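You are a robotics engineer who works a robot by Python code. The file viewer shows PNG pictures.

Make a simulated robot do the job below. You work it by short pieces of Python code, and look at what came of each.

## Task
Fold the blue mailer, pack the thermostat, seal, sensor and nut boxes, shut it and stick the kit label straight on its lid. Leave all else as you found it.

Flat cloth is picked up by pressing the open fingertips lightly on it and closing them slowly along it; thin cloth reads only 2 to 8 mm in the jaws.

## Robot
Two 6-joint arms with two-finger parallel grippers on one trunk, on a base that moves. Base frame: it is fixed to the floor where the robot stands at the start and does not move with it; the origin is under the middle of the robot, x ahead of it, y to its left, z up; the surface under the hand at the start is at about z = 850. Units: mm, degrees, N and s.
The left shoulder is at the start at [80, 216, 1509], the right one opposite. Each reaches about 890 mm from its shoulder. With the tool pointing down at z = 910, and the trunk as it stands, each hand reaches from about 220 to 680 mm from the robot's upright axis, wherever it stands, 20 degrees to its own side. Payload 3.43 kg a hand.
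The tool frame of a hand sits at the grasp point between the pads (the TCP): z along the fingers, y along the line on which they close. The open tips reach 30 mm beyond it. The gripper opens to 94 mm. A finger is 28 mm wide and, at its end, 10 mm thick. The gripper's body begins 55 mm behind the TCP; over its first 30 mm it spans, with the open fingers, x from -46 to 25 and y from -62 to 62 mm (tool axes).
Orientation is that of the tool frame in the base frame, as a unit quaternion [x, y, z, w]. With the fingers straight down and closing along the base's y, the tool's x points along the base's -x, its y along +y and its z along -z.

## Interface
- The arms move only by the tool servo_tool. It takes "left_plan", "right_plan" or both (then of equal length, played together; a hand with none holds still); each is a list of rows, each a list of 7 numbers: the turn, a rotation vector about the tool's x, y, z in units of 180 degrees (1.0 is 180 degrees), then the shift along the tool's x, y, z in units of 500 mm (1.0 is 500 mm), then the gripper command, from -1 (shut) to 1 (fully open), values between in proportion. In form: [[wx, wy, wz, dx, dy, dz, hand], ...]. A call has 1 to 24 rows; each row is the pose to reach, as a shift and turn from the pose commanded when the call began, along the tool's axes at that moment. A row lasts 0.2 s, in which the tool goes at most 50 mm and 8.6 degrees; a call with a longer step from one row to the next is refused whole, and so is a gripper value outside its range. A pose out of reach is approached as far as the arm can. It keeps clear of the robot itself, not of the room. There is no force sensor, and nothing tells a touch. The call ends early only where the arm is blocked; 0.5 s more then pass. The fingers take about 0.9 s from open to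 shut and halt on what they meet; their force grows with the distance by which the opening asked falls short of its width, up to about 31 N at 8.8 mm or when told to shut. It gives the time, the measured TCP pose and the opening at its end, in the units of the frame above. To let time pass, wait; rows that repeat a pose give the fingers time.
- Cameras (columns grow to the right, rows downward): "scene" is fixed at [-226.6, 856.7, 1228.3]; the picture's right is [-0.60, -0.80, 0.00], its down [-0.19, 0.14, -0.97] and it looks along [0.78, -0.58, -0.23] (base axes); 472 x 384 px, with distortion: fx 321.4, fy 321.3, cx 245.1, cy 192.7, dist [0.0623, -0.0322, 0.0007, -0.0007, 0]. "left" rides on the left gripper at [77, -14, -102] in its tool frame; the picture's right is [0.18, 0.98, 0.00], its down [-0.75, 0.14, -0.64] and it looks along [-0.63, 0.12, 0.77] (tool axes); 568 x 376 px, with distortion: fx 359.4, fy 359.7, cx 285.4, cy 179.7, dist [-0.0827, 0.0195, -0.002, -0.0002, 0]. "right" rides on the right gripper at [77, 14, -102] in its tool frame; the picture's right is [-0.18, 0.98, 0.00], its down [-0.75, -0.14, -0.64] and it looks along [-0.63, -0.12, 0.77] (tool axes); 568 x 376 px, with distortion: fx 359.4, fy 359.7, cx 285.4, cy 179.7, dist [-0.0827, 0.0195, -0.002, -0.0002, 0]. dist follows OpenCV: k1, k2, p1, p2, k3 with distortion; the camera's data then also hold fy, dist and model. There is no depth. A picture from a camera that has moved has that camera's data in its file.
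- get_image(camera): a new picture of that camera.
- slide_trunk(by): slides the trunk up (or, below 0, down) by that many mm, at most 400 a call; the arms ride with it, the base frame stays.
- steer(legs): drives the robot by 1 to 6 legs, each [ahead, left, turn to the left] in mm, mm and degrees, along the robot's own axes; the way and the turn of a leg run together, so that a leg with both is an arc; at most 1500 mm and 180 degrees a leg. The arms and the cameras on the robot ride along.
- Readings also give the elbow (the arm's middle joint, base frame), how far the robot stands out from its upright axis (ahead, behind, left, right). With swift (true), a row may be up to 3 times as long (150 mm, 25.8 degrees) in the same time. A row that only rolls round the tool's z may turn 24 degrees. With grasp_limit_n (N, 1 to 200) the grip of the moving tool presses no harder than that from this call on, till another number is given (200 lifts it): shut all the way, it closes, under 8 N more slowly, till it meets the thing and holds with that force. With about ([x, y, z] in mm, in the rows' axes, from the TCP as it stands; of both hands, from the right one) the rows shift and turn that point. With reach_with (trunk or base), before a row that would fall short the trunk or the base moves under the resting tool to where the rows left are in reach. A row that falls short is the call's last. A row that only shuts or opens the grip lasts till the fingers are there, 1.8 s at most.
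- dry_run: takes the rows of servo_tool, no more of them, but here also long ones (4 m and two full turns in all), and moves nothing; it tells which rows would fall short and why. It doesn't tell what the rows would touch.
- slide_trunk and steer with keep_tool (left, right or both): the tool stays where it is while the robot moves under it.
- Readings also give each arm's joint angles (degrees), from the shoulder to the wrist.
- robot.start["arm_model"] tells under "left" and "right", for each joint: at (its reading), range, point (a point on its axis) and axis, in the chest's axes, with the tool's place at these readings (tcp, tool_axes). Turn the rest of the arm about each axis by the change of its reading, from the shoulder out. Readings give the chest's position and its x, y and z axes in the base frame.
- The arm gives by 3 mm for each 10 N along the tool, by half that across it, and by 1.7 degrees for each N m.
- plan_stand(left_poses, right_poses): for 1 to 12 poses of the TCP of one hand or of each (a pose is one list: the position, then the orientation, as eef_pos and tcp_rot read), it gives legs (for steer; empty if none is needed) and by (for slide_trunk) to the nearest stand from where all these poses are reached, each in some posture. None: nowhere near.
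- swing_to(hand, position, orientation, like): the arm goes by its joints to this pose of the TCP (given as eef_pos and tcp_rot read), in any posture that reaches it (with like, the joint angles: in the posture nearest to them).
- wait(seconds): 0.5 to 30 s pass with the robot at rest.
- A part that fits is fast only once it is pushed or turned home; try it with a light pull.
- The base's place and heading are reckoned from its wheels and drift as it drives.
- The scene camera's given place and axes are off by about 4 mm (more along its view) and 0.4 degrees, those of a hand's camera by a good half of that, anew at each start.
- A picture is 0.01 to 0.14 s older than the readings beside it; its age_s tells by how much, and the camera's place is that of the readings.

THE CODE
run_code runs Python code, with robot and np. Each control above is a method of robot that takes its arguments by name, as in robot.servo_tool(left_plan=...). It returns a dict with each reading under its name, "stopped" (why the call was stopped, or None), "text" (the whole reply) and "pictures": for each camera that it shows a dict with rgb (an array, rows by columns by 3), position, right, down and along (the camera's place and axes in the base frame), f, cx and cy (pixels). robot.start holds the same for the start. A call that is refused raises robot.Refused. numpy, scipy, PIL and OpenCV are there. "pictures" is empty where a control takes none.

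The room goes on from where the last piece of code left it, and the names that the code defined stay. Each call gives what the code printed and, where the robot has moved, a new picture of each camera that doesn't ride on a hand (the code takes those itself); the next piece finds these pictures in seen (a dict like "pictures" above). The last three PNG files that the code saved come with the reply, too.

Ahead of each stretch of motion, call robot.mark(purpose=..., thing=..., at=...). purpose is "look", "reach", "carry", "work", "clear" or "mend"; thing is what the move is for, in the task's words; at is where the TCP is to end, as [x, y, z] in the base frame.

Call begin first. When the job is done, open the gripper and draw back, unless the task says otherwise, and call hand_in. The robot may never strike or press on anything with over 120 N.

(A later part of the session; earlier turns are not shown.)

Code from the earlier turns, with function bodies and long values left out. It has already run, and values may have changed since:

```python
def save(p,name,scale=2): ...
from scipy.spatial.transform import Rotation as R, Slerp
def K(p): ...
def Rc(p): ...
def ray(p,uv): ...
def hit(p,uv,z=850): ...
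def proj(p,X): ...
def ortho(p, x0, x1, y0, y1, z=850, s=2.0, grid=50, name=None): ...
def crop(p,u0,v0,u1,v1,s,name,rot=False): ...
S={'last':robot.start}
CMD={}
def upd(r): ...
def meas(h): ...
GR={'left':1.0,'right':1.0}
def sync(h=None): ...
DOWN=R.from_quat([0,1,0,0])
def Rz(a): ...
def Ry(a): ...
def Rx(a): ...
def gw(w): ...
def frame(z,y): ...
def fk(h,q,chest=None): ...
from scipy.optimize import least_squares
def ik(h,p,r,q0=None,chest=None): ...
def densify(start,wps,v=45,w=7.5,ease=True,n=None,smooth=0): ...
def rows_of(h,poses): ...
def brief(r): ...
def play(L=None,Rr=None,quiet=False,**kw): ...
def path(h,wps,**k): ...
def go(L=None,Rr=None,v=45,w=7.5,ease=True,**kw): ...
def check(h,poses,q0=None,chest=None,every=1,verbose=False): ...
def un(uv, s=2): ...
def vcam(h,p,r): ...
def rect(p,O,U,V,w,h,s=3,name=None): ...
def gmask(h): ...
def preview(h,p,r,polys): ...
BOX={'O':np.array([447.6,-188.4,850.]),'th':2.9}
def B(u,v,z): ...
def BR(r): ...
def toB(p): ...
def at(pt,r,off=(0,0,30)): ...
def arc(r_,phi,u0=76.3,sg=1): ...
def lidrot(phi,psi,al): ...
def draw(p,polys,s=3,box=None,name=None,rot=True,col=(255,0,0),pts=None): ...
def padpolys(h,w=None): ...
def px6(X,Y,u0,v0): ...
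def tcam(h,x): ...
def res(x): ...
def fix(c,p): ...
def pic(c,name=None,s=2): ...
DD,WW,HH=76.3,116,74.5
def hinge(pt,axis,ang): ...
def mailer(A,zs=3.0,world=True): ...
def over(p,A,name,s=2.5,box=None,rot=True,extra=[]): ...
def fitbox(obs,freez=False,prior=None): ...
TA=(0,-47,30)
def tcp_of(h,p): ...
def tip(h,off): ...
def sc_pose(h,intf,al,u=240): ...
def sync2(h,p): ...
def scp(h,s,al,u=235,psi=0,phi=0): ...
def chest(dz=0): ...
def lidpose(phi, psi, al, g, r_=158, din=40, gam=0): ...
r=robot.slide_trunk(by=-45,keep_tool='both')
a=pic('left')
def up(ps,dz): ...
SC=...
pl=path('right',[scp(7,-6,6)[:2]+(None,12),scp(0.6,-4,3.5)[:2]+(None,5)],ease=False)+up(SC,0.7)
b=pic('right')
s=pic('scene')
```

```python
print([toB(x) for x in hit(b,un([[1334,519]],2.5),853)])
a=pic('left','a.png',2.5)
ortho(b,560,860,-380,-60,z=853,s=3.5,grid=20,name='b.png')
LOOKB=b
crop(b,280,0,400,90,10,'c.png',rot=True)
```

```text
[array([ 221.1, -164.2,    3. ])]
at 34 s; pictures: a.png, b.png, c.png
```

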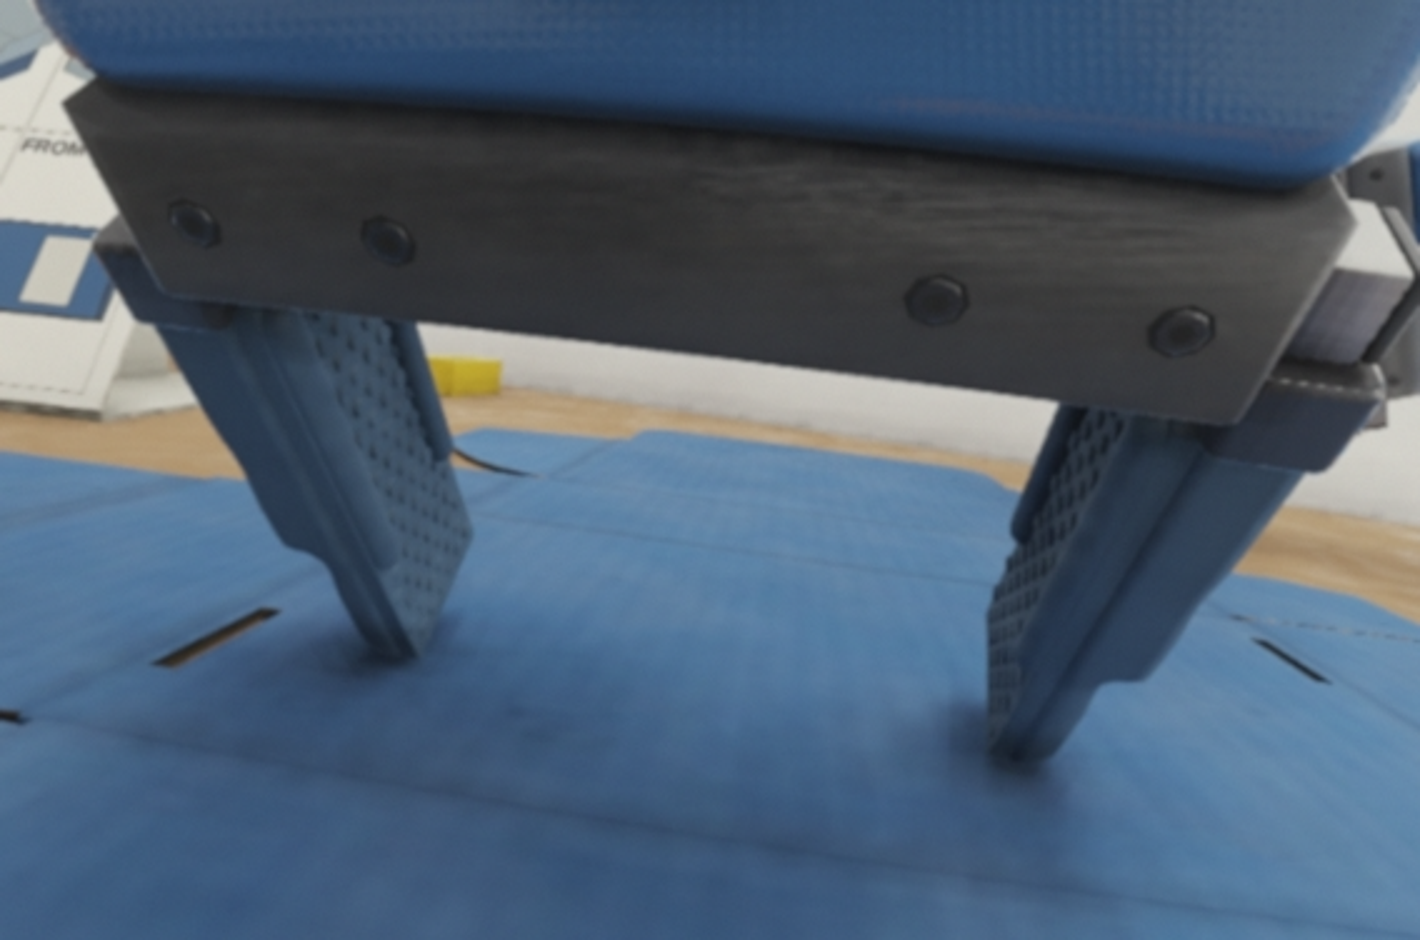

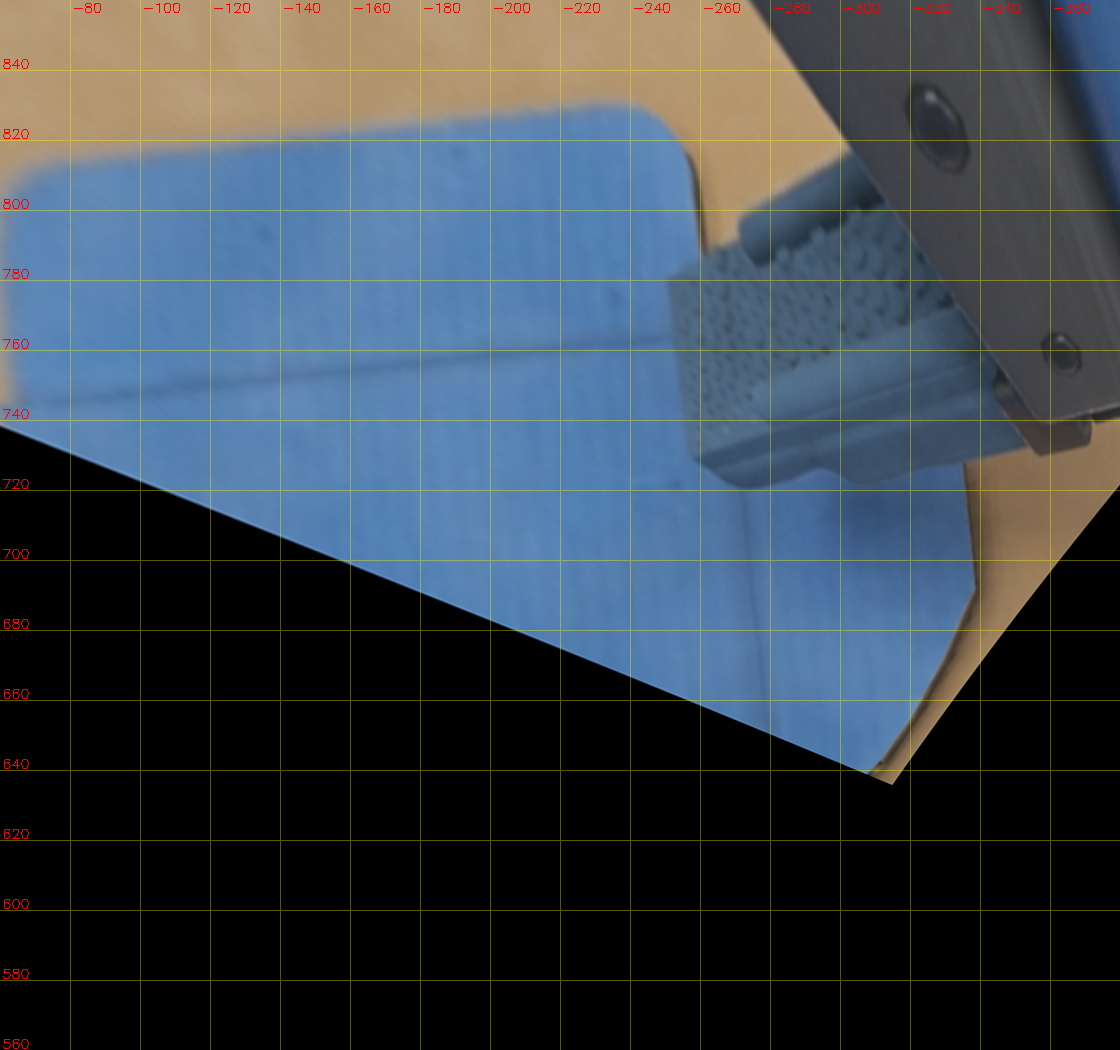

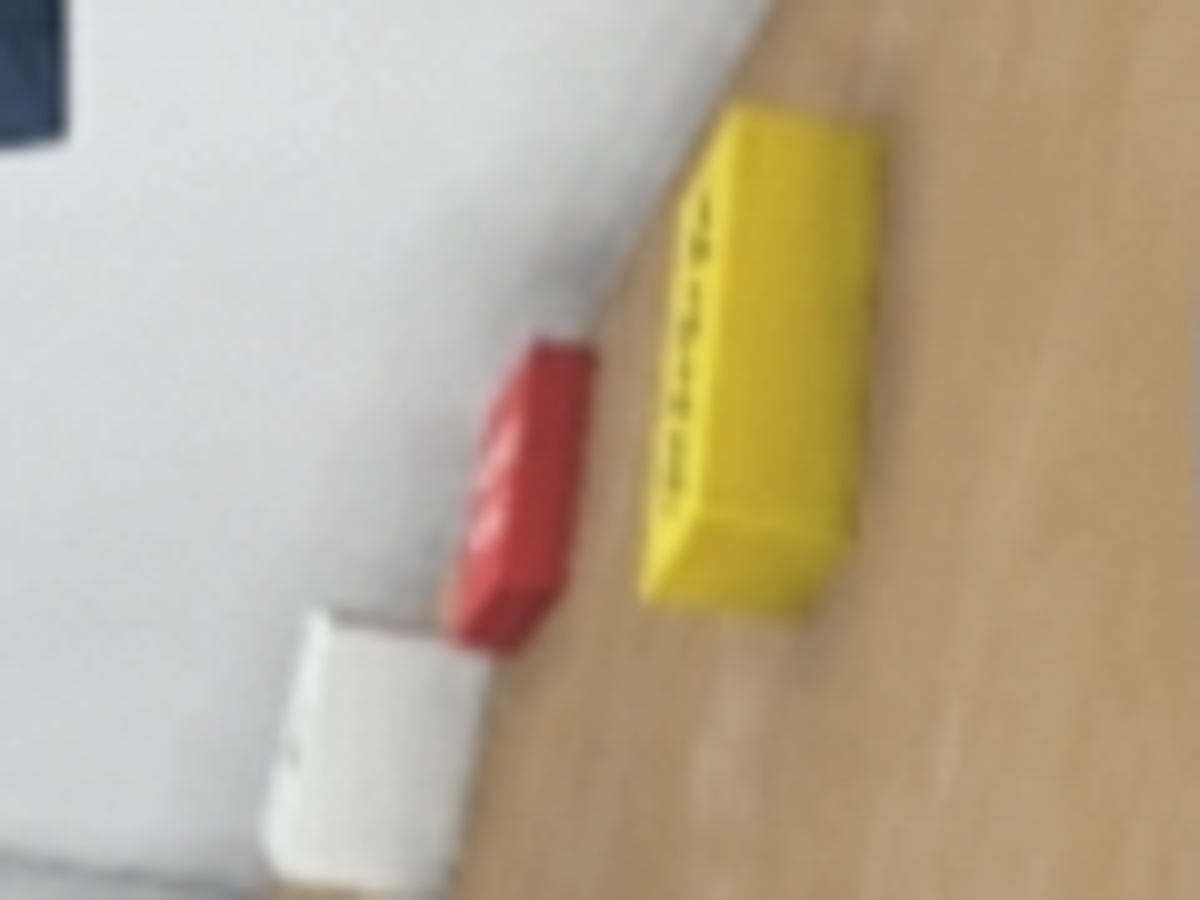

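```python
ob=[(b,proj(b,[[692,-338.5,853]])[0],(218.2,-170.7,3))]
ob+=[(a,un(uv,2.5),X) for uv,X in [((163,665),(-55.5,110.3,3)),((270,610),(-24.5,110.3,3)),((1324,681),(24.5,-110.3,3)),((1260,640),(55.5,-110.3,3))]]
fitbox(ob)
def edge_u(v):
    us=np.linspace(-300,100,4001); W=np.array([B(u,v,0) for u in us[::10]]); k=np.argmin(np.abs(W[:,0]-(335+0.131*(W[:,1]+143)))); return us[::10][k]
print([(v,edge_u(v)) for v in (-270,-114,0,60,90,114,270)])
def boxpts(x0,x1,y0,y1,z0,z1,st=7):
    g=[np.linspace(a_,b_,max(2,int(abs(b_-a_)/st)+2)) for a_,b_ in ((x0,x1),(y0,y1),(z0,z1))]
    G=np.stack(np.meshgrid(*g,indexing='ij'),-1); m=np.ones(G.shape[:3],bool); m[1:-1,1:-1,1:-1]=False; return G[m]
def handpts(h,w):
    d={}
    for s,n in ((1,'f+'),(-1,'f-')): d[n]=np.vstack([boxpts(-14,14,s*w/2,s*(w/2+9),0,30,4),boxpts(-14,14,s*w/2,s*(w/2+15),-55,0,5)])
    d['body']=boxpts(-46,25,-62,62,-115,-55)
    t=np.linspace(0,2*np.pi,24,endpoint=False)
    d['wrist']=np.vstack([np.c_[rr*np.cos(t),rr*np.sin(t),np.full(24,z)] for z,rr in ((-120,42),(-135,42),(-150,42),(-165,45),(-180,48),(-195,54),(-205,55),(-220,52),(-240,42),(-255,22))])
    cy=-14 if h=='left' else 14
    d['cam']=boxpts(60,103,cy-18,cy+18,-135,-92)
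    return d
from matplotlib.path import Path as MPath
```

```text
box [ 458.6 -190.6    5.7    0. ] res [ 0.1  1.7  1.2 -0.5 -0.4  0.3 -0.2 -1.4  1.  -0.4  0. ]
[(-270, np.float64(-195.0)), (-114, np.float64(-159.0)), (0, np.float64(-132.0)), (60, np.float64(-118.0)), (90, np.float64(-111.0)), (114, np.float64(-106.0)), (270, np.float64(-69.0))]
Traceback (most recent call last):
  File "code32", line 20, in <module>
    from matplotlib.path import Path as MPath
ModuleNotFoundError: No module named 'matplotlib'
at 34 s; pictures: none, as the robot has not moved
```

```python
def polydist(X,poly):
    o=poly[0]; n=np.zeros(3)
    for i in range(1,len(poly)-1): n+=np.cross(poly[i]-o,poly[i+1]-o)
    n/=np.linalg.norm(n); e1=(poly[1]-o)/np.linalg.norm(poly[1]-o); e2=np.cross(n,e1)
    Q=np.c_[(X-o)@e1,(X-o)@e2]; hh=(X-o)@n; V=np.c_[(poly-o)@e1,(poly-o)@e2]
    ins=np.zeros(len(X),bool); dm=np.full(len(X),1e9)
    for i in range(len(V)):
        p_,q_=V[i],V[(i+1)%len(V)]; d_=q_-p_
        t=np.clip(((Q-p_)@d_)/(d_@d_),0,1); dm=np.minimum(dm,np.linalg.norm(Q-p_-t[:,None]*d_,axis=1))
        c=((p_[1]>Q[:,1])!=(q_[1]>Q[:,1]))&(Q[:,0]<p_[0]+(Q[:,1]-p_[1])*d_[0]/(d_[1] if abs(d_[1])>1e-9 else 1e-9)); ins^=c
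    return np.hypot(hh,np.where(ins,0,dm))
from scipy.spatial import cKDTree
def worldpts(h,pose,q=None,ch=None):
    p,r,g=pose; d={k:p+r.apply(v) for k,v in handpts(h,max((g+1)*47,0)).items()}
    if q is not None:
        pts=fk(h,q,ch)[2]; wr=pts[5]; el=pts[3]; ax=(el-wr)/np.linalg.norm(el-wr); e1=np.cross(ax,[0,0,1.]); e1/=np.linalg.norm(e1); e2=np.cross(ax,e1)
        t=np.linspace(0,2*np.pi,20,endpoint=False)
        d['arm']=np.vstack([wr+ax*s+50*(np.cos(t)[:,None]*e1+np.sin(t)[:,None]*e2) for s in np.arange(30,330,12)])
    return d
def tabledist(X):
    du=(335+0.131*(X[:,1]+143)-X[:,0])*0.99; dz=X[:,2]-850; dr=(-511-0.131*(X[:,0]-530))-X[:,1]
    out=np.linalg.norm(np.maximum(np.c_[du,dz,dr],0),axis=1); return np.where(out>0,out,np.max(np.c_[du,dz,dr],1))
def clear(h,pose,A,other=None,q=None,ch=None,lim=12,qo=None):
    d=worldpts(h,pose,q,ch); M={k:v for k,v in mailer(A,zs=1.5).items() if not k.startswith('slot')}; out=[]
    if other is not None: T=cKDTree(np.vstack(list(worldpts('left' if h=='right' else 'right',other,qo,ch).values())))
    for n,X in d.items():
        for k,poly in M.items():
            m=polydist(X,poly).min()
            if m<lim: out.append('%s-%s %.0f'%(n,k,m))
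        m=tabledist(X).min()
        if m<lim: out.append('%s-table %.0f'%(n,m))
        if other is not None:
            m=T.query(X)[0].min()
            if m<30: out.append('%s-OTHER %.0f'%(n,m))
    return out
RH=at((35,-72,-2.0),Rx(28)*Rz(90)*DOWN,(14,0,30))+(gw(50),)
def hook(a_,rad,beta,psi,v=75,w=94):
    u=-DD-rad*np.cos(np.radians(a_)); z=1.5+rad*np.sin(np.radians(a_))
    return at((u,v,z),Ry(-beta)*Rx(-psi)*Rz(-90)*DOWN,(0,-w/2,30))+(gw(w),)
HK=[(0,hook(-16,80,50,0)),(0,hook(-24,60,50,0)),(20,hook(-3,56,50,0)),(40,hook(35,52,48,4)),(65,hook(65,52,32,12)),(90,hook(90,52,12,20)),(110,hook(110,52,0,25)),(128,hook(128,52,0,25))]
for dz in (0,70):
    ch=chest(dz); qr,e=ik('right',*RH[:2],q0=[0,0,0,100,0,-100,-90],chest=ch); print(dz,qr,e,clear('right',RH,{},q=qr,ch=ch))
    q=None
    for F,ps in HK:
        q,e=ik('left',ps[0],ps[1],q,ch); print(F,np.round(ps[0]),np.round(q),round(e,1),clear('left',ps,{'F':F},RH,q,ch,qo=qr),clear('right',RH,{'F':F})[4:])
```

```text
0 [  -7.9    7.2    0.    97.7   28.7 -102.4  -81.4] 2.6197484116408424e-12 ['f+-base 0', 'f+-table -2', 'f--base 0', 'f--Bk 7', 'f--table -2']
0 [ 306. -130.  885.] [-79. -30.   0. 122. -50. -88.  -5.] 0.0 [] ['f--table -2']
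0 [ 328. -128.  882.] [-72. -29.   0. 122. -49. -83. -10.] 0.0 ['f--F 6'] ['f--table -2']
20 [ 327. -128.  904.] [-72. -29.   0. 126. -49. -86. -12.] 0.0 [] ['f--table -2']
40 [ 342. -125.  936.] [-64. -31.   0. 133. -43. -81. -23.] 0.0 ['f--F 4'] ['f--table -2']
65 [ 377. -117.  948.] [-36. -26.   0. 139. -11. -81. -53.] 0.0 ['f--F 0'] ['f--table -2']
90 [ 414. -109.  941.] [ -15.  -12.    0.  131.   15. -100.  -66.] 0.0 ['f--F 0'] ['f--table -2']
110 [ 439. -104.  928.] [  -7.   -4.    0.  120.   26. -108.  -67.] 0.0 ['f--F 0'] ['f--table -2']
128 [ 453. -103.  920.] [  -7.   -2.    0.  117.   26. -107.  -68.] 0.0 ['f--F 0'] ['f--table -2', 'body-F 11', 'body-eFR 11']
70 [ -7.9   6.8   0.   85.6  28.  -91.4 -87.3] 2.586413667020484e-11 ['f+-base 0', 'f+-table -2', 'f--base 0', 'f--Bk 7', 'f--table -2']
0 [ 306. -130.  885.] [-79. -28.   0. 109. -51. -81.   4.] 0.0 [] ['f--table -2']
0 [ 328. -128.  882.] [-72. -27.   0. 108. -51. -75.  -0.] 0.0 ['f--F 6'] ['f--table -2']
20 [ 327. -128.  904.] [-72. -28.   0. 112. -50. -78.  -3.] 0.0 [] ['f--table -2']
40 [ 342. -125.  936.] [-64. -31.   0. 121. -45. -72. -14.] 0.0 ['f--F 4'] ['f--table -2']
65 [ 377. -117.  948.] [-36. -28.   0. 127. -12. -68. -50.] 0.0 ['f--F 0'] ['f--table -2']
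90 [ 414. -109.  941.] [-15. -15.   0. 120.  15. -87. -70.] 0.0 ['f--F 0'] ['f--table -2']
110 [ 439. -104.  928.] [ -7.  -6.   0. 110.  24. -96. -72.] 0.0 ['f--F 0'] ['f--table -2']
128 [ 453. -103.  920.] [ -7.  -4.   0. 106.  24. -95. -73.] 0.0 ['f--F 0'] ['f--table -2', 'body-F 11', 'body-eFR 11']
at 34 s; pictures: none, as the robot has not moved
```

```python
def audit(h,poses,A,others=None,every=1,lim=8,ch=None,skip=()):
    q=None; worst=0; Q=[]
    for i,ps in enumerate(poses):
        q,e=ik(h,ps[0],ps[1],q,ch); worst=max(worst,e); Q.append(q)
        if i%every and i!=len(poses)-1: continue
        o=None if others is None else (others[min(i,len(others)-1)] if isinstance(others,list) else others)
        c=[x for x in clear(h,ps,A(i) if callable(A) else A,o,q,ch,lim) if not x.startswith(tuple(skip))] 
        if c or e>1: print('  ',h[0],i,np.round(toB(ps[0])),'IK %.0f'%e if e>1 else '',c)
    Q=np.array(Q); print(h,len(poses),'rows, ik',round(worst,1),'min',np.round(Q.min(0)),'max',np.round(Q.max(0)),'step',np.round(np.abs(np.diff(Q,axis=0)).max()) if len(Q)>1 else 0)
def cur(h): return (CMD[h][0],CMD[h][1],GR[h])
RH=at((38,-72,-1.0),Rx(28)*Rz(90)*DOWN,(14,0,30))+(gw(46),)
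H0=hook(-14,84,50,0)
wl=[(CMD['left'][0]+[-6,0,18],None,None),(B(-150,62,60),BR(Ry(-46)*Rz(-45)*DOWN),None),(H0[0]+[-8,0,10],H0[1],None),H0]
wr=[(B(110,-100,85),None if 0 else Slerp([0,1],R.concatenate([CMD['right'][1],RH[1]]))(0.6),gw(60)),(RH[0]+[0,0,14],RH[1],RH[2]),RH+(7,)]
n=max(len(path('left',wl)),len(path('right',wr)))
PL=path('left',wl,n=n); PR=path('right',wr,n=n)
audit('left',PL,{},PR); audit('right',PR,{},PL)
```

```text
l 3 [-95.  43.  53.]  ['f--F 7']
   l 4 [-109.   48.   55.]  ['f--F 6', 'f--table 7']
   l 5 [-123.   53.   57.]  ['f--F 4', 'f--table 7']
   l 6 [-137.   58.   58.]  ['f--F 3']
   l 10 [-154.   68.   54.]  ['f--F 8']
left 16 rows, ik 0.0 min [-83. -30.   0. 121. -50. -93.  -4.] max [-52. -17.   0. 128. -32. -80.  54.] step 5.0
   r 13 [ 38. -74.  42.]  ['f+-base 8', 'f--base 8']
   r 14 [ 38. -74.  36.]  ['f+-base 1', 'f+-table 2', 'f--base 1', 'f--Bk 6', 'f--table 2']
   r 15 [ 38. -74.  32.]  ['f+-base 1', 'f+-table -1', 'f--base 1', 'f--Bk 6', 'f--table -1']
right 16 rows, ik 0.0 min [  -8.    8.    0.   52.   29. -107.  -81.] max [  9.  33.   0.  99.  70. -89. -21.] step 5.0
at 34 s; pictures: none, as the robot has not moved
```

```python
wl=[(CMD['left'][0]+[-8,0,26],None,None),(B(-150,62,76),BR(Ry(-46)*Rz(-45)*DOWN),None),(H0[0]+[-12,0,14],H0[1],None),H0]
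n=max(len(path('left',wl)),len(path('right',wr)))
PL=path('left',wl,n=n); PR=path('right',wr,n=n)
audit('left',PL,{},PR)
robot.mark(purpose='reach',thing='front wall of the mailer',at=H0[0].tolist())
play(PL,PR)
print(tip('right',(14,0,30)),tip('left',(0,-47,30)))
a=pic('left'); b=pic('right'); over(a,{},'a.png'); over(b,{},'b.png');
```

```text
left 16 rows, ik 0.0 min [-85. -30.   0. 121. -50. -95.  -4.] max [-52. -17.   0. 130. -32. -80.  54.] step 5.0
t=35.0 stop=None
 l [ 356.9 -156.7  912.8] w=94.1 err=[ 55.5 -25.9  26.3] 69.3deg q=[-62. -22.   0. 126. -39. -86.  44.]
 r [ 626.8 -291.3  938.5] w=74.0 err=[123.1 -31.1  56.4] 62.8deg q=[  6.  28.   0.  65.  59. -99. -39.]
[147.5 -95.   65.7] [-90.4  -0.4  29.5]
at 35 s; pictures: scene, a.png, b.png
```

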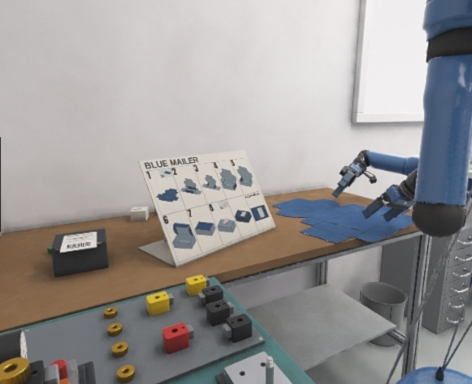

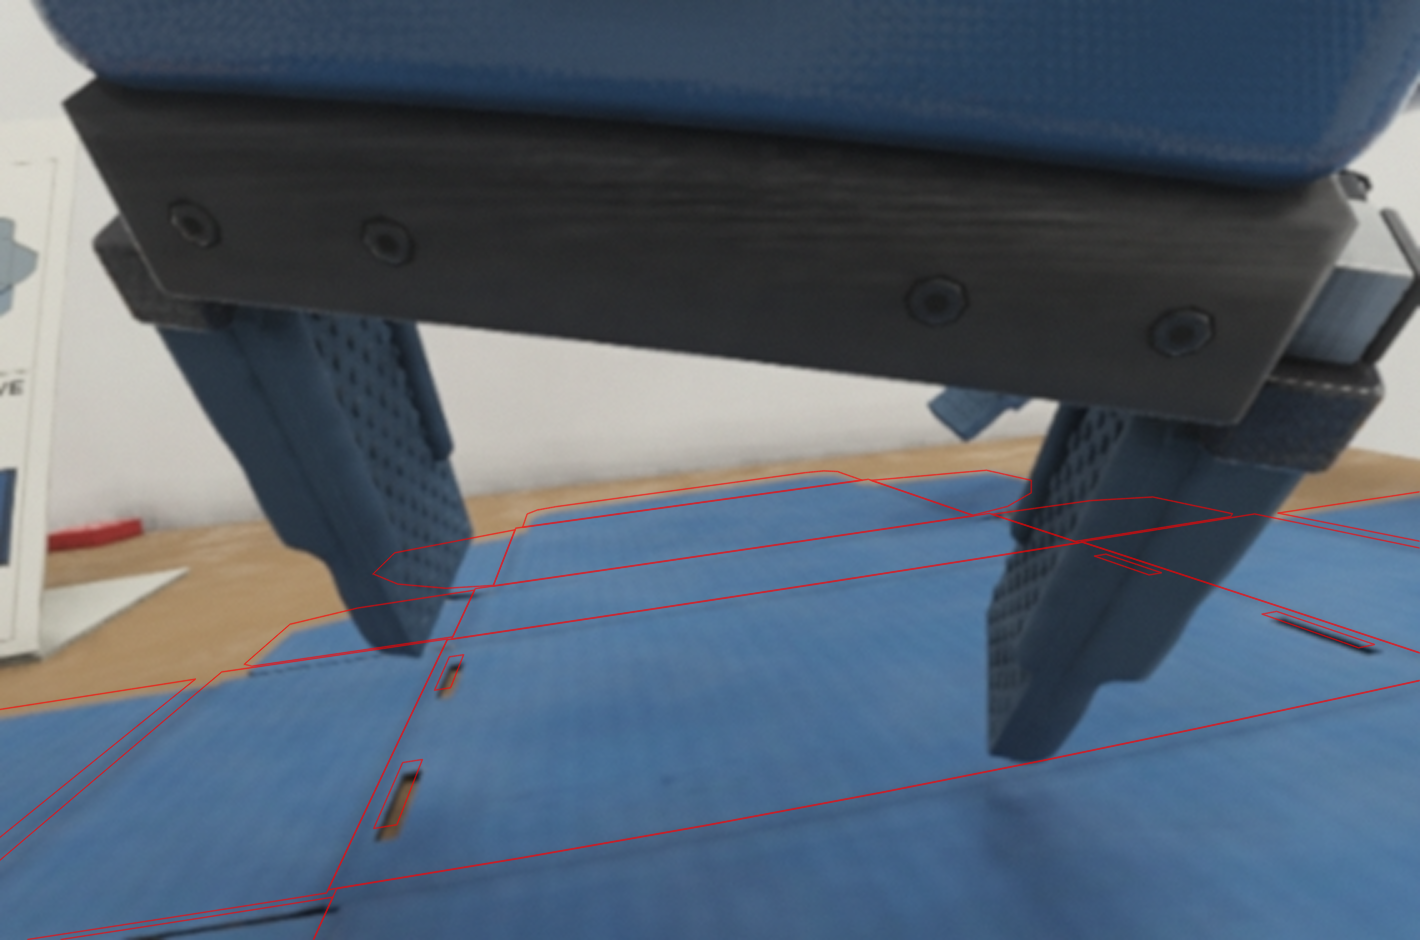

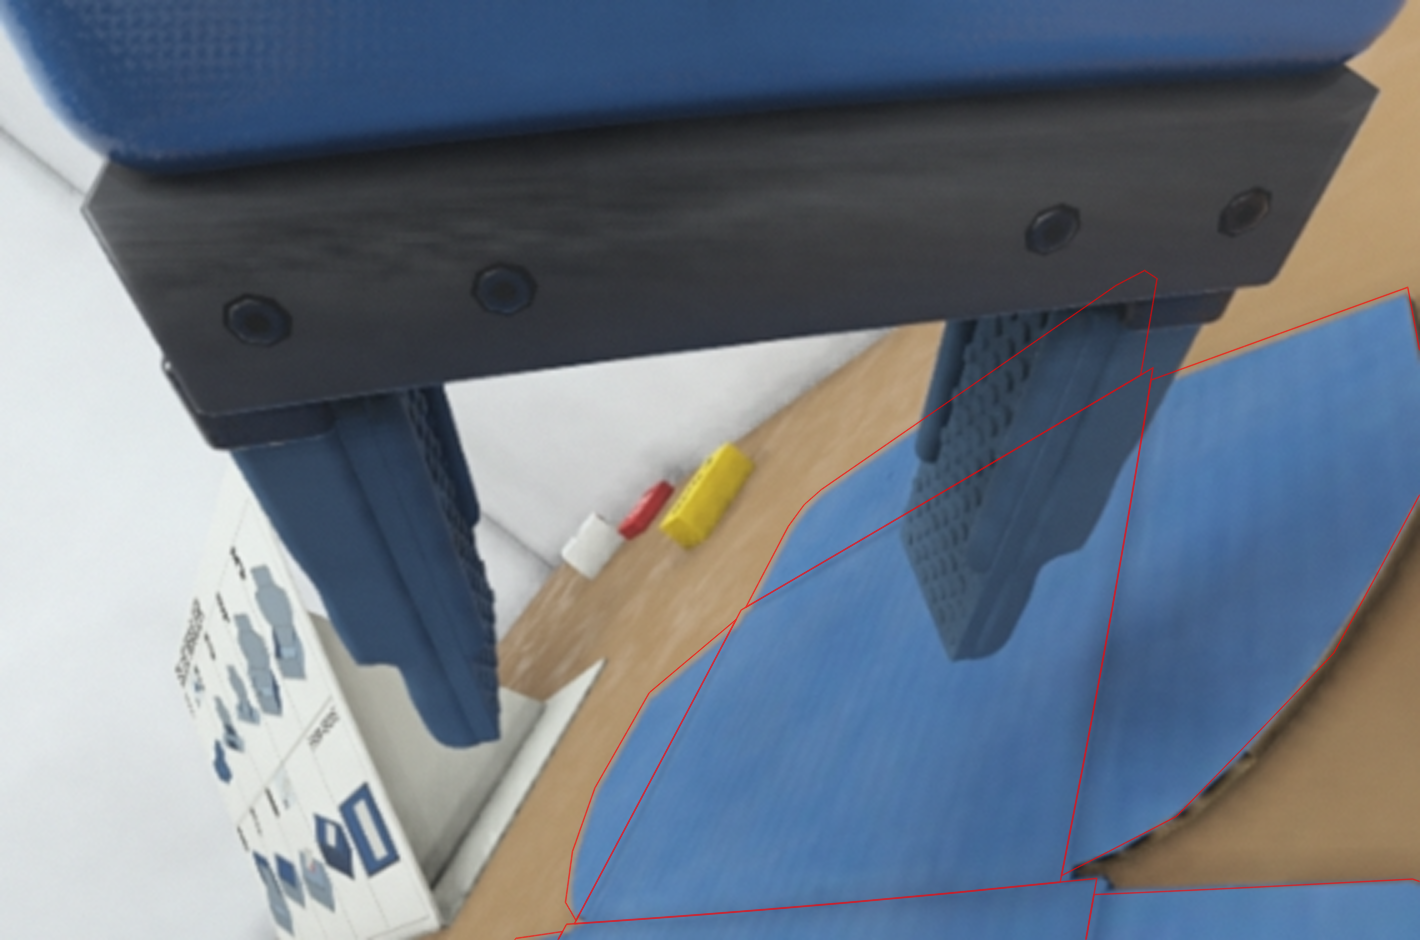

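```python
print(S['last']['text']); print([k for k in S['last']])
for i in range(3,8): print(i,PL[i][0],np.degrees((PL[i][1]*meas('left')[1].inv()).magnitude()),PR[i][0])
```

```text
time: 35.0
left_eef_pos: [356.9, -156.7, 912.8]
left_tcp_rot: [0.127, 0.923, 0.08, 0.353]
left_gripper_width: 94.1
left_joint angles: [-62.4, -22.0, 0.0, 126.2, -38.8, -86.2, 43.5]
left_elbow: [73.8, 113.6, 1022.0]
left hand out of reach, approached as far as the arm can: row 5 (row 5: the arm would meet the robot's body; short by 11.0 mm and 5.0 degrees)
right_eef_pos: [626.8, -291.3, 938.5]
right_tcp_rot: [-0.294, 0.821, 0.467, 0.147]
right_gripper_width: 74.0
right_joint angles: [6.0, 27.6, 0.0, 65.3, 58.7, -99.0, -39.3]
right_elbow: [316.4, -428.9, 1066.2]
left joints allow a turn about the tool's z of: [210.0, -130.0]
right joints allow a turn about the tool's z of: [210.0, -130.0]
trunk travel left (down, up): [-700.0, 140.0]
robot x, y, heading: [36.5, -192.1, -0.5]
stands out: [642.0, 374.0, 380.0, 338.0]
chest position: [37.3, -189.5, 1371.0]
chest axes: [[1.0, -0.0096, 0.0001], [0.0096, 1.0, -0.0001], [-0.0001, 0.0001, 1.0]]
['stopped', 'text', 'time', 'left_eef_pos', 'left_tcp_rot', 'left_gripper_width', 'left_joint angles', 'left_elbow', 'left hand out of reach, approached as far as the arm can', 'right_eef_pos', 'right_tcp_rot', 'right_gripper_width', 'right_joint angles', 'right_elbow', "left joints allow a turn about the tool's z of", "right joints allow a turn about the tool's z of", 'trunk travel left (down, up)', 'robot x, y, heading', 'stands out', 'chest position', 'chest axes', 'pictures']
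3 [ 360.3 -157.6  914.1] 1.2334690251695968 [ 636.4 -297.7  944.2]
4 [ 345.9 -154.1  917.1] 5.16790519689338 [ 622.8 -293.4  942.1]
5 [ 331.5 -150.6  920.1] 11.568612641087633 [ 609.2 -289.1  939.9]
6 [ 317.1 -147.1  923.1] 17.969365842295165 [ 595.5 -284.8  937.8]
7 [ 303.2 -143.6  925.9] 24.36939347174067 [ 581.9 -280.4  935.6]
at 35 s; pictures: none, as the robot has not moved
```

```python
sync2('left',a); sync2('right',b); GR['right']=PR[4][2]
def dry(L=None,Rr=None):
    plans={k:list(v) for k,v in (('left',L),('right',Rr)) if v}; N=max(len(v) for v in plans.values())
    for v in plans.values(): v+=[v[-1]]*(N-len(v))
    idx=np.unique(np.linspace(0,N-1,min(N,24)).round().astype(int))
    t=robot.dry_run(**{h+'_plan':rows_of(h,[v[i] for i in idx]) for h,v in plans.items()})['text']
    print('dry:',t, '' if len(idx)==N or 'every row' in t else list(idx)); return 'every row is in reach' in t
def play(L=None,Rr=None,quiet=False,force=False,**kw):
    plans={k:list(v) for k,v in (('left',L),('right',Rr)) if v}
    N=max(len(v) for v in plans.values())
    for v in plans.values(): v+= [v[-1]]*(N-len(v))
    if not force and not dry(plans.get('left'),plans.get('right')): raise RuntimeError('dry run failed; nothing moved')
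    nch=int(np.ceil(N/24)); b=np.linspace(0,N,nch+1).round().astype(int)
    for i in range(nch):
        ch={h:v[b[i]:b[i+1]] for h,v in plans.items()}
        r=robot.servo_tool(**{h+'_plan':rows_of(h,c) for h,c in ch.items()},**kw)
        upd(r)
        for h,c in ch.items(): CMD[h]=(c[-1][0],c[-1][1]); GR[h]=c[-1][2]
        if r['stopped'] or 'out of reach' in r['text'] or 'blocked' in r['text']:
            print(r['text']); brief(r)
            for h in ch: sync(h)
            raise RuntimeError('stopped: %s'%r['stopped'])
    if not quiet: brief(r)
    return r
def hook2(u,z,beta,psi=25,v=72,w=94): return at((u,v,z),Ry(-beta)*Rx(-psi)*Rz(-90)*DOWN,(0,-w/2,30))+(gw(w),)
H0=hook2(-150,-22,28)
wl=[(B(-125,85,82),H0[1],None),H0+(25,)]
wr=[(RH[0]+[0,0,14],RH[1],RH[2]),RH+(7,)]
n=max(len(path('left',wl)),len(path('right',wr)))
PL=path('left',wl,n=n); PR=path('right',wr,n=n)
audit('left',PL,{},PR); audit('right',PR,{},PL); dry(PL,PR)
```

```text
reading vs picture [ 1.4 -1.7  1.8] [ 0.1 -0.1  0.1]
reading vs picture [0.8 0.  0.4] [0. 0. 0.]
   l 10 [-124.   85.   61.]  ['f--F 7']
   l 11 [-122.   85.   36.]  ['f--F 6']
left 13 rows, ik 0.0 min [-62. -37.   0. 127. -38. -84. -63.] max [-29. -23.   0. 140.   7. -57.  40.] step 14.0
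   r 10 [ 38. -74.  41.]  ['f+-base 7', 'f--base 7']
   r 11 [ 38. -74.  35.]  ['f+-base 1', 'f+-table 2', 'f--base 1', 'f--Bk 6', 'f--table 2']
   r 12 [ 38. -74.  32.]  ['f+-base 1', 'f+-table -1', 'f--base 1', 'f--Bk 6', 'f--table -1']
right 13 rows, ik 0.0 min [  -8.    8.    0.   66.   29. -106.  -82.] max [   6.   27.    0.   99.   57. -100.  -42.] step 4.0
dry: every row is in reach
at 35 s; pictures: scene
```

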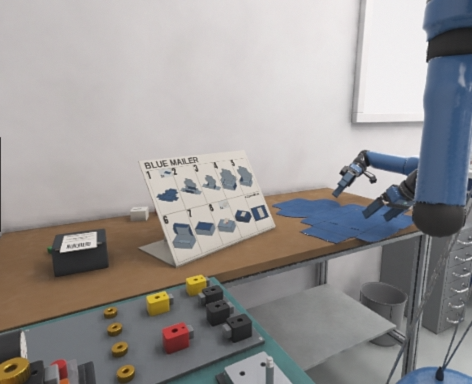

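```python
H0=hook2(-158,-22,28)
wl=[(B(-134,85,82),H0[1],None),H0+(25,)]
n=max(len(path('left',wl)),len(path('right',wr)))
PL=path('left',wl,n=n); PR=path('right',wr,n=n)
robot.mark(purpose='reach',thing='front wall of the mailer',at=H0[0].tolist())
play(PL,PR)
print(tip('right',(14,0,30)),tip('left',(0,-47,30)))
a=pic('left'); b=pic('right'); over(a,{},'a.png'); over(b,{},'b.png');
```

```text
dry: every row is in reach 
t=38.2 stop=None
 l [ 320.7 -118.5  875. ] w=94.1 err=[-1.   0.6  0.9] 0.4deg q=[-32. -38.   0. 130.   4. -56. -59.]
 r [ 502.8 -260.2  886.1] w=46.7 err=[-0.9 -0.   4. ] 0.3deg q=[  -8.    8.    0.   98.   29. -103.  -81.]
[ 37.  -71.8   3. ] [-158.8   72.7  -21.2]
at 38 s; pictures: scene, a.png, b.png
```

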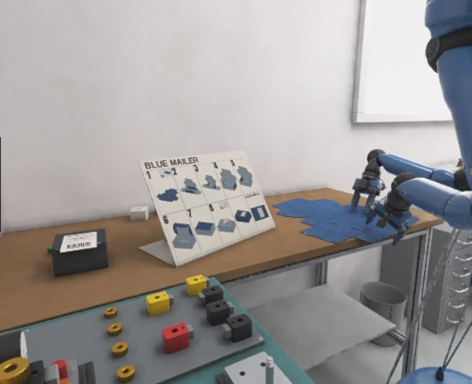

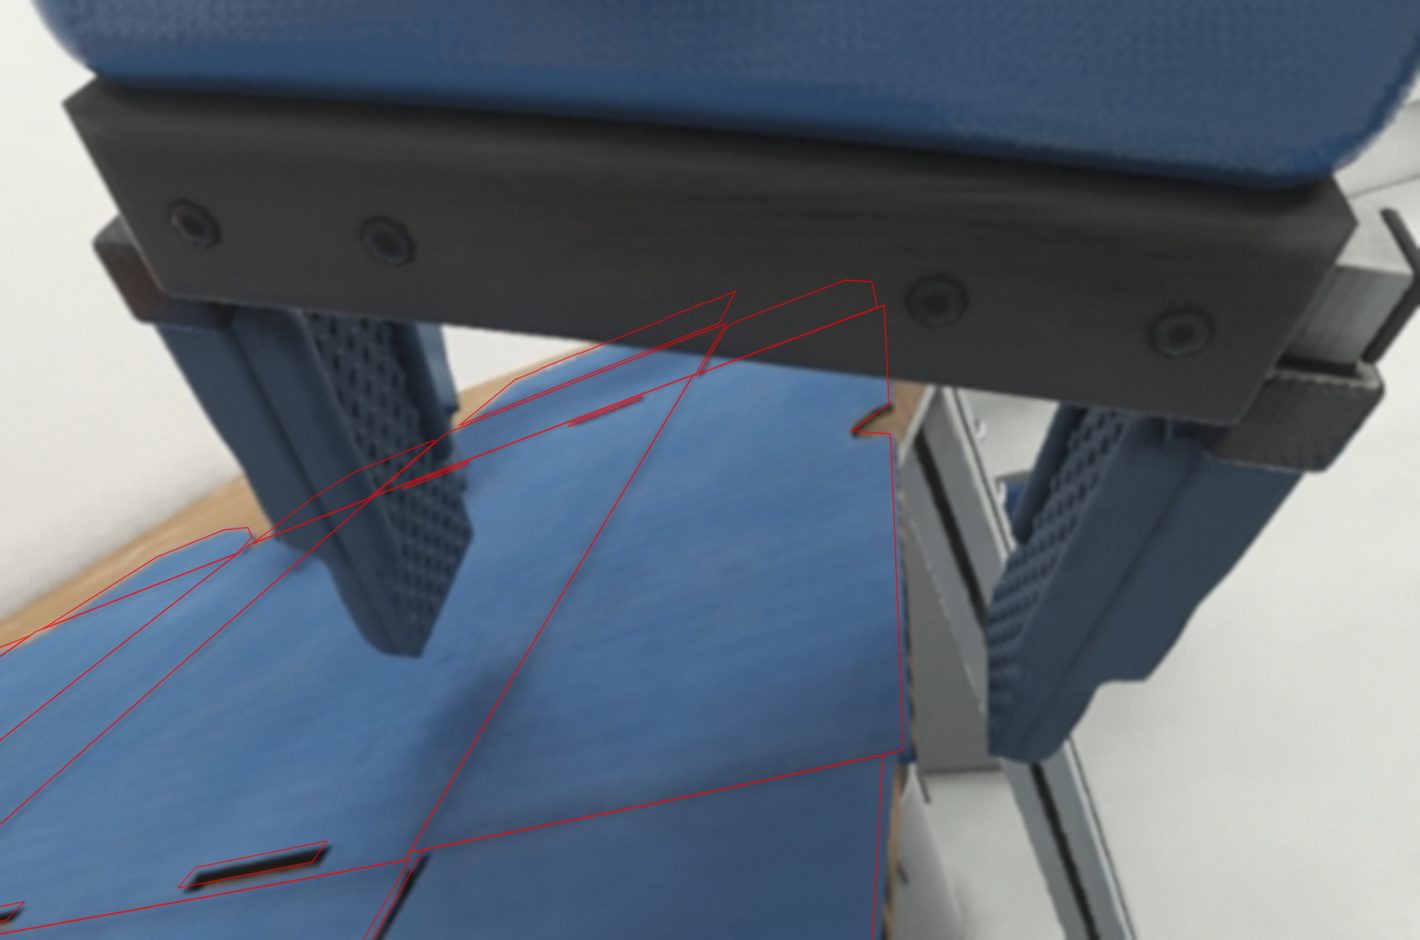

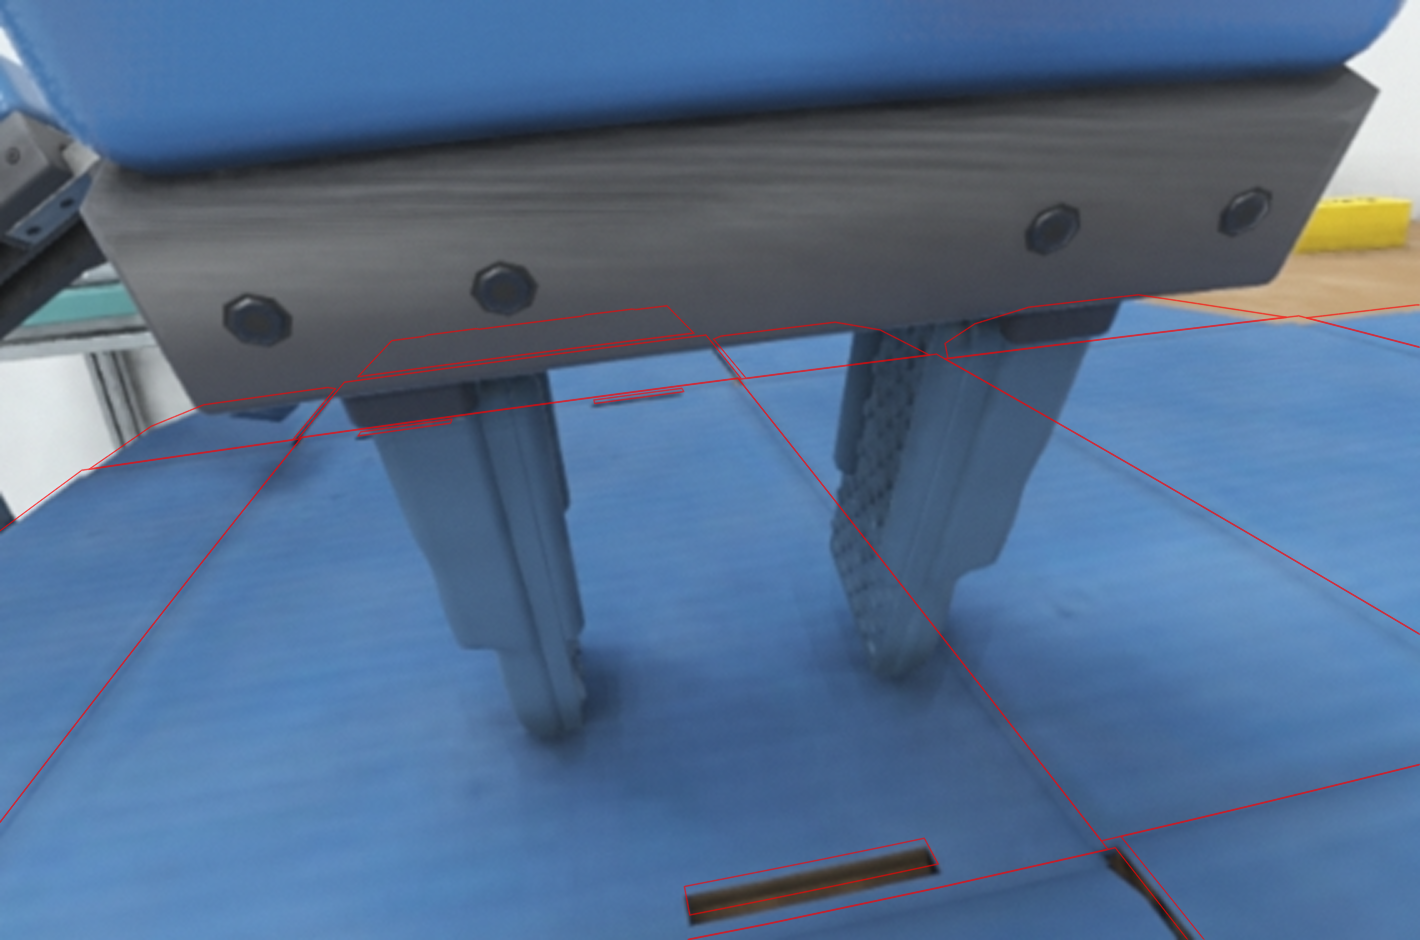

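```python
def wallhook(F,beta,d=25,v=72):
    f=np.radians(F); be=np.radians(beta)
    if F<=90-beta:
        eu=-DD-74.2*np.cos(f)-1.5*np.sin(f); ez=1.5+74.2*np.sin(f)-1.5*np.cos(f)
        return hook2(eu+d*np.sin(be),ez-d*np.cos(be),beta,v=v)
    rad=74.2-d-2
    return hook2(-DD-rad*np.cos(f)-1.5*np.sin(f),1.5+rad*np.sin(f)-1.5*np.cos(f),beta,v=v)
FB=[(0,28),(12,28),(26,26),(42,22),(58,16),(74,9),(90,2),(104,0),(114,0),(120,0)]
PL=[hook2(-149,-22,28)]+[wallhook(*x) for x in FB]
END=hook2(-DD-47,44,0)
PL+=densify(PL[-1],[END+(20,)])
FF=[0]+[x[0] for x in FB]+[95]*10
audit('left',PL,lambda i:{'F':FF[i]},cur('right'),skip=('f--F',))
robot.mark(purpose='work',thing='front wall of the mailer',at=END[0].tolist())
play(PL)
a=pic('left'); b=pic('right'); over(a,{'F':90},'a.png'); over(b,{'F':90},'b.png');
```

```text
left 16 rows, ik 0.0 min [ -29.  -37.    0.  118.    7. -107.  -69.] max [ -8.  -4.   0. 135.  25. -57. -63.] step 11.0
dry: every row is in reach 
t=41.7 stop=None
 l [ 374.2 -114.7  924.2] w=94.1 err=[-0.2 -0.9  3. ] 0.4deg q=[ -12.  -14.    0.  129.   24. -105.  -64.]
 r [ 505.2 -262.2  886. ] w=46.2 err=[ 1.5 -2.   3.9] 0.3deg q=[  -8.    8.    0.   98.   29. -103.  -81.]
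at 42 s; pictures: scene, a.png, b.png
```

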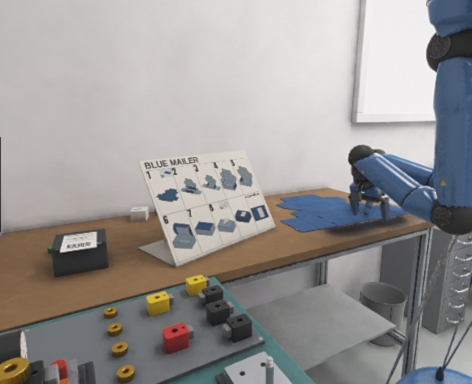

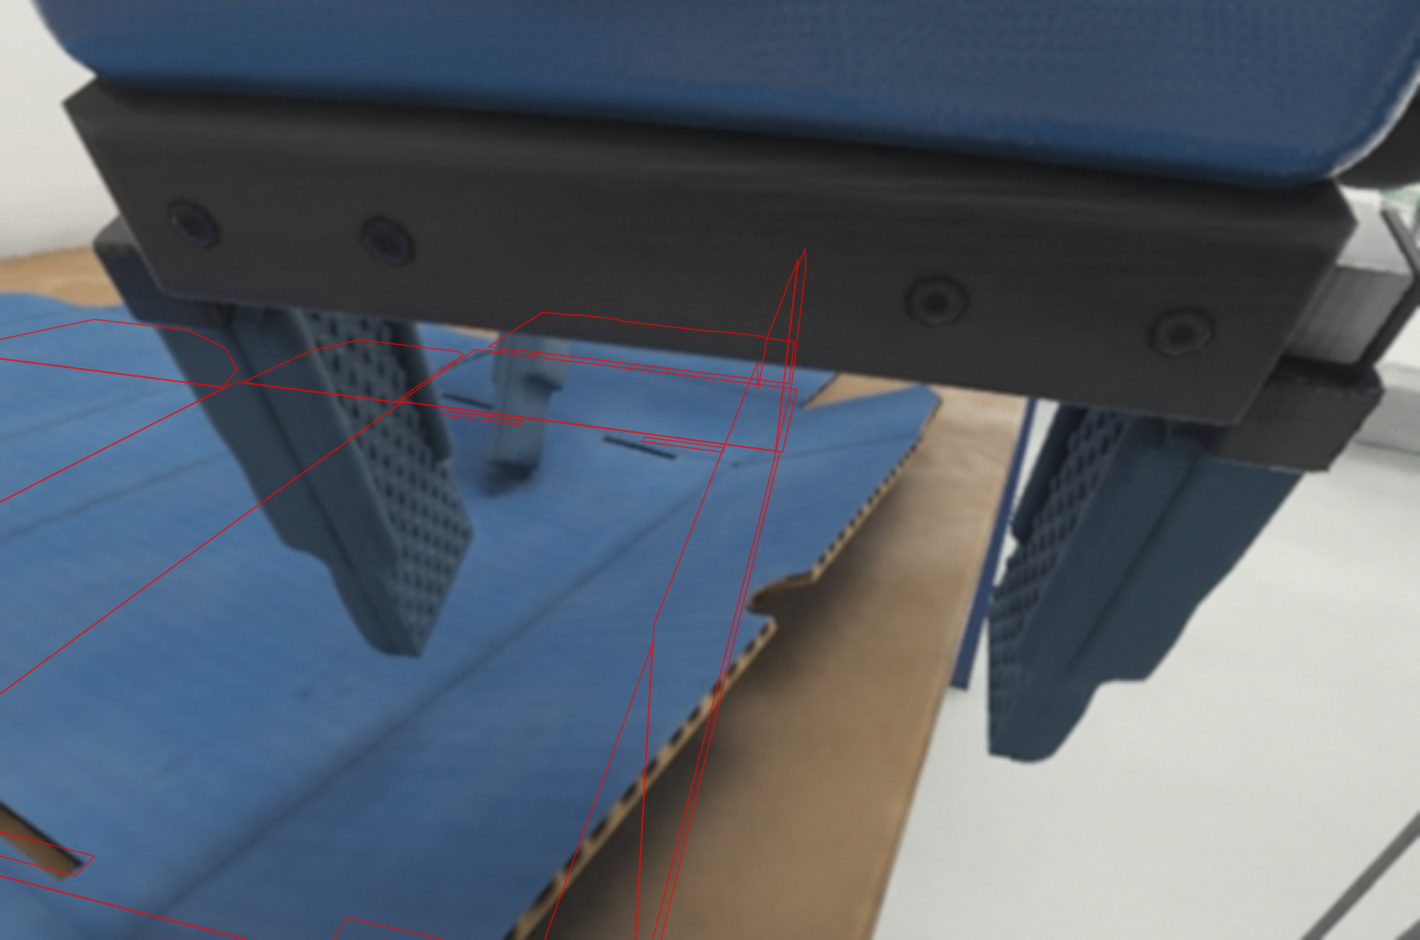

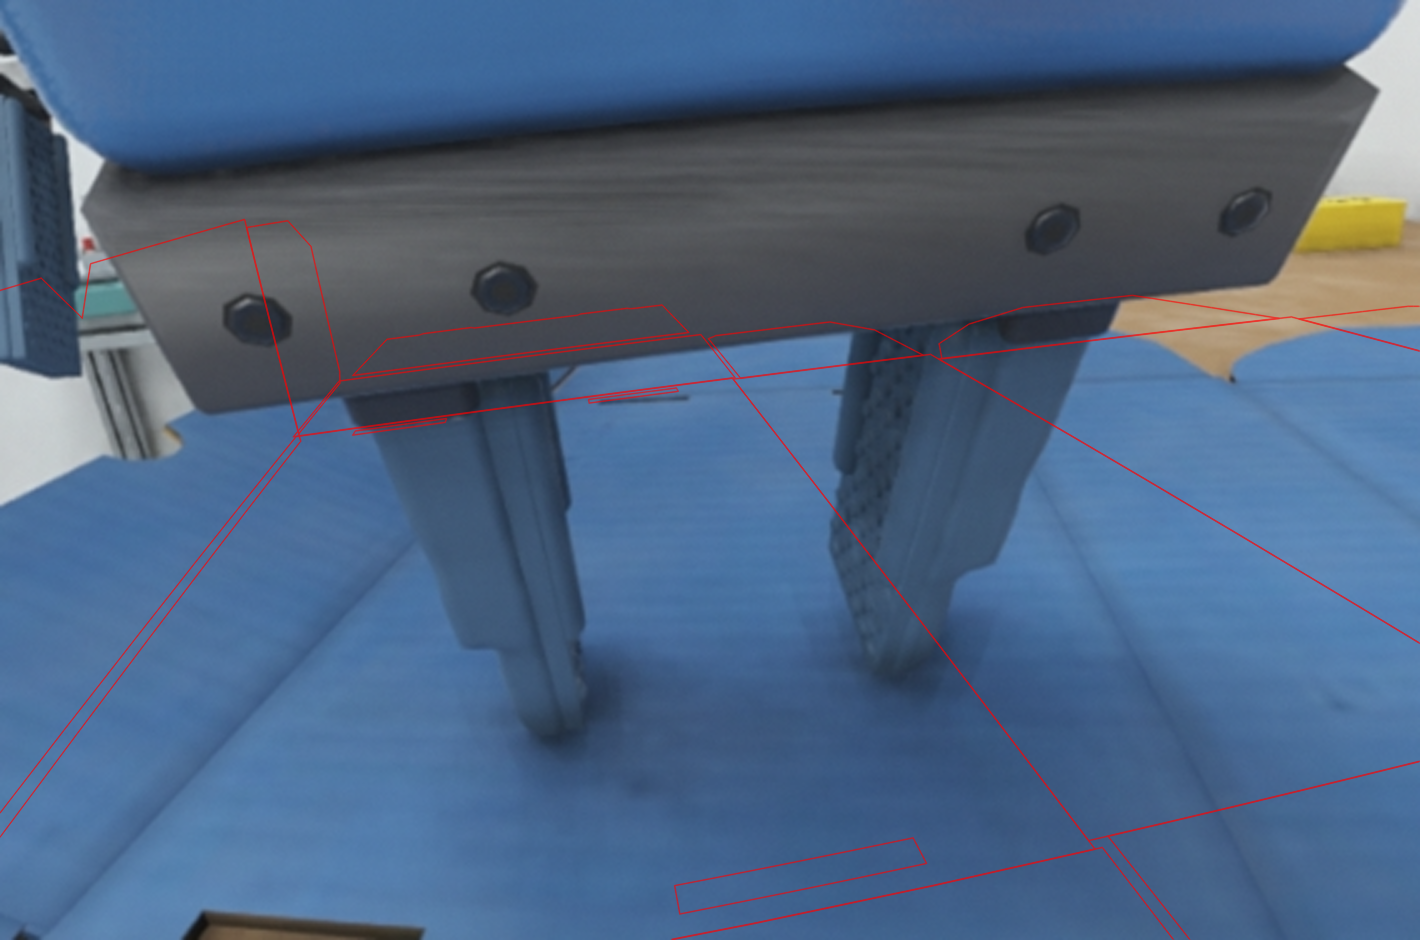

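```python
def fitall(obs,free,A0,lines=[],pose=True,verbose=True):
    """obs: (pic, raw uv, panel, vertex index or flat point); lines: (pic, raw uv, panel, i, j): pixel lies on that edge"""
    def pts(x):
        A=dict(A0); A.update({k:x[3+i] for i,k in enumerate(free)})
        M=mailer(A,world=False); O=np.array([x[0],x[1],BOX['O'][2]]); Rr=Rz(x[2])
        return A,lambda k,i:O+Rr.apply(M[k][i] if k else i)
    x0=np.r_[BOX['O'][:2],BOX['th'],[A0.get(k,0) for k in free]]
    def f(x):
        A,W=pts(x); out=[]
        for p,uv,k,i in obs: out+=list(proj(p,W(k,i))[0]-np.ravel(uv))
        for p,uv,k,i,j in lines:
            d=ray(p,uv)[0]; n=np.cross(W(k,i)-p['position'],W(k,j)-p['position']); out.append(360*d@n/np.linalg.norm(n))
        return np.nan_to_num(np.r_[out,(x[:3]-x0[:3])*(0.01 if pose else 30),(x[3:]-x0[3:])*0.005],nan=300)
    s=least_squares(f,x0,loss='soft_l1',f_scale=2)
    BOX['O']=np.array([s.x[0],s.x[1],BOX['O'][2]]); BOX['th']=s.x[2]; A=pts(s.x)[0]
    if verbose: print('box',np.round(s.x[:3],1),{k:round(A[k],1) for k in free},'res',np.round(s.fun[:-len(x0)],1))
    return A
def U(uv,s=2.5): return un(uv,s)
ob=[(a,U((605,439)),None,(-24.5,-110.3,3)),(a,U((676,457)),None,(-55.5,-110.3,3)),(a,U((72,870)),None,(-55.5,110.3,3)),(b,U((688,398)),None,(55.5,110.3,3)),(b,U((1232,380)),None,(151,107,3)),
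    (a,U((773,620)),'F',3),(a,U((812,575)),'F',5),(b,U((203,911)),None,(-24.5,-108,3)),(b,U((424,929)),None,(-55.5,-108,3))][:7]
BOX['th']=-7; BOX['O']=np.array([485,-190,850.])
A=fitall(ob,['F'],{'F':25})
over(a,A,'a.png'); over(b,A,'b.png'); print(tip('right',(14,0,30)),tip('left',(0,-47,30)))
print([(v,edge_u(v)) for v in (-270,-114,0,114,270)])
```

```text
box [ 505.8 -196.3  -12. ] {'F': np.float64(23.6)} res [ -0.1   1.2  -0.3   0.5   1.8   0.7 -93.6   5.    1.2   0.7  -2.6   1.   -0.9  -0.2]
[ 12.7 -62.9   2.9] [-186.6   26.4   46.8]
[(-270, np.float64(-155.0)), (-114, np.float64(-168.0)), (0, np.float64(-177.0)), (114, np.float64(-186.0)), (270, np.float64(-198.0))]
at 42 s; pictures: a.png, b.png
```

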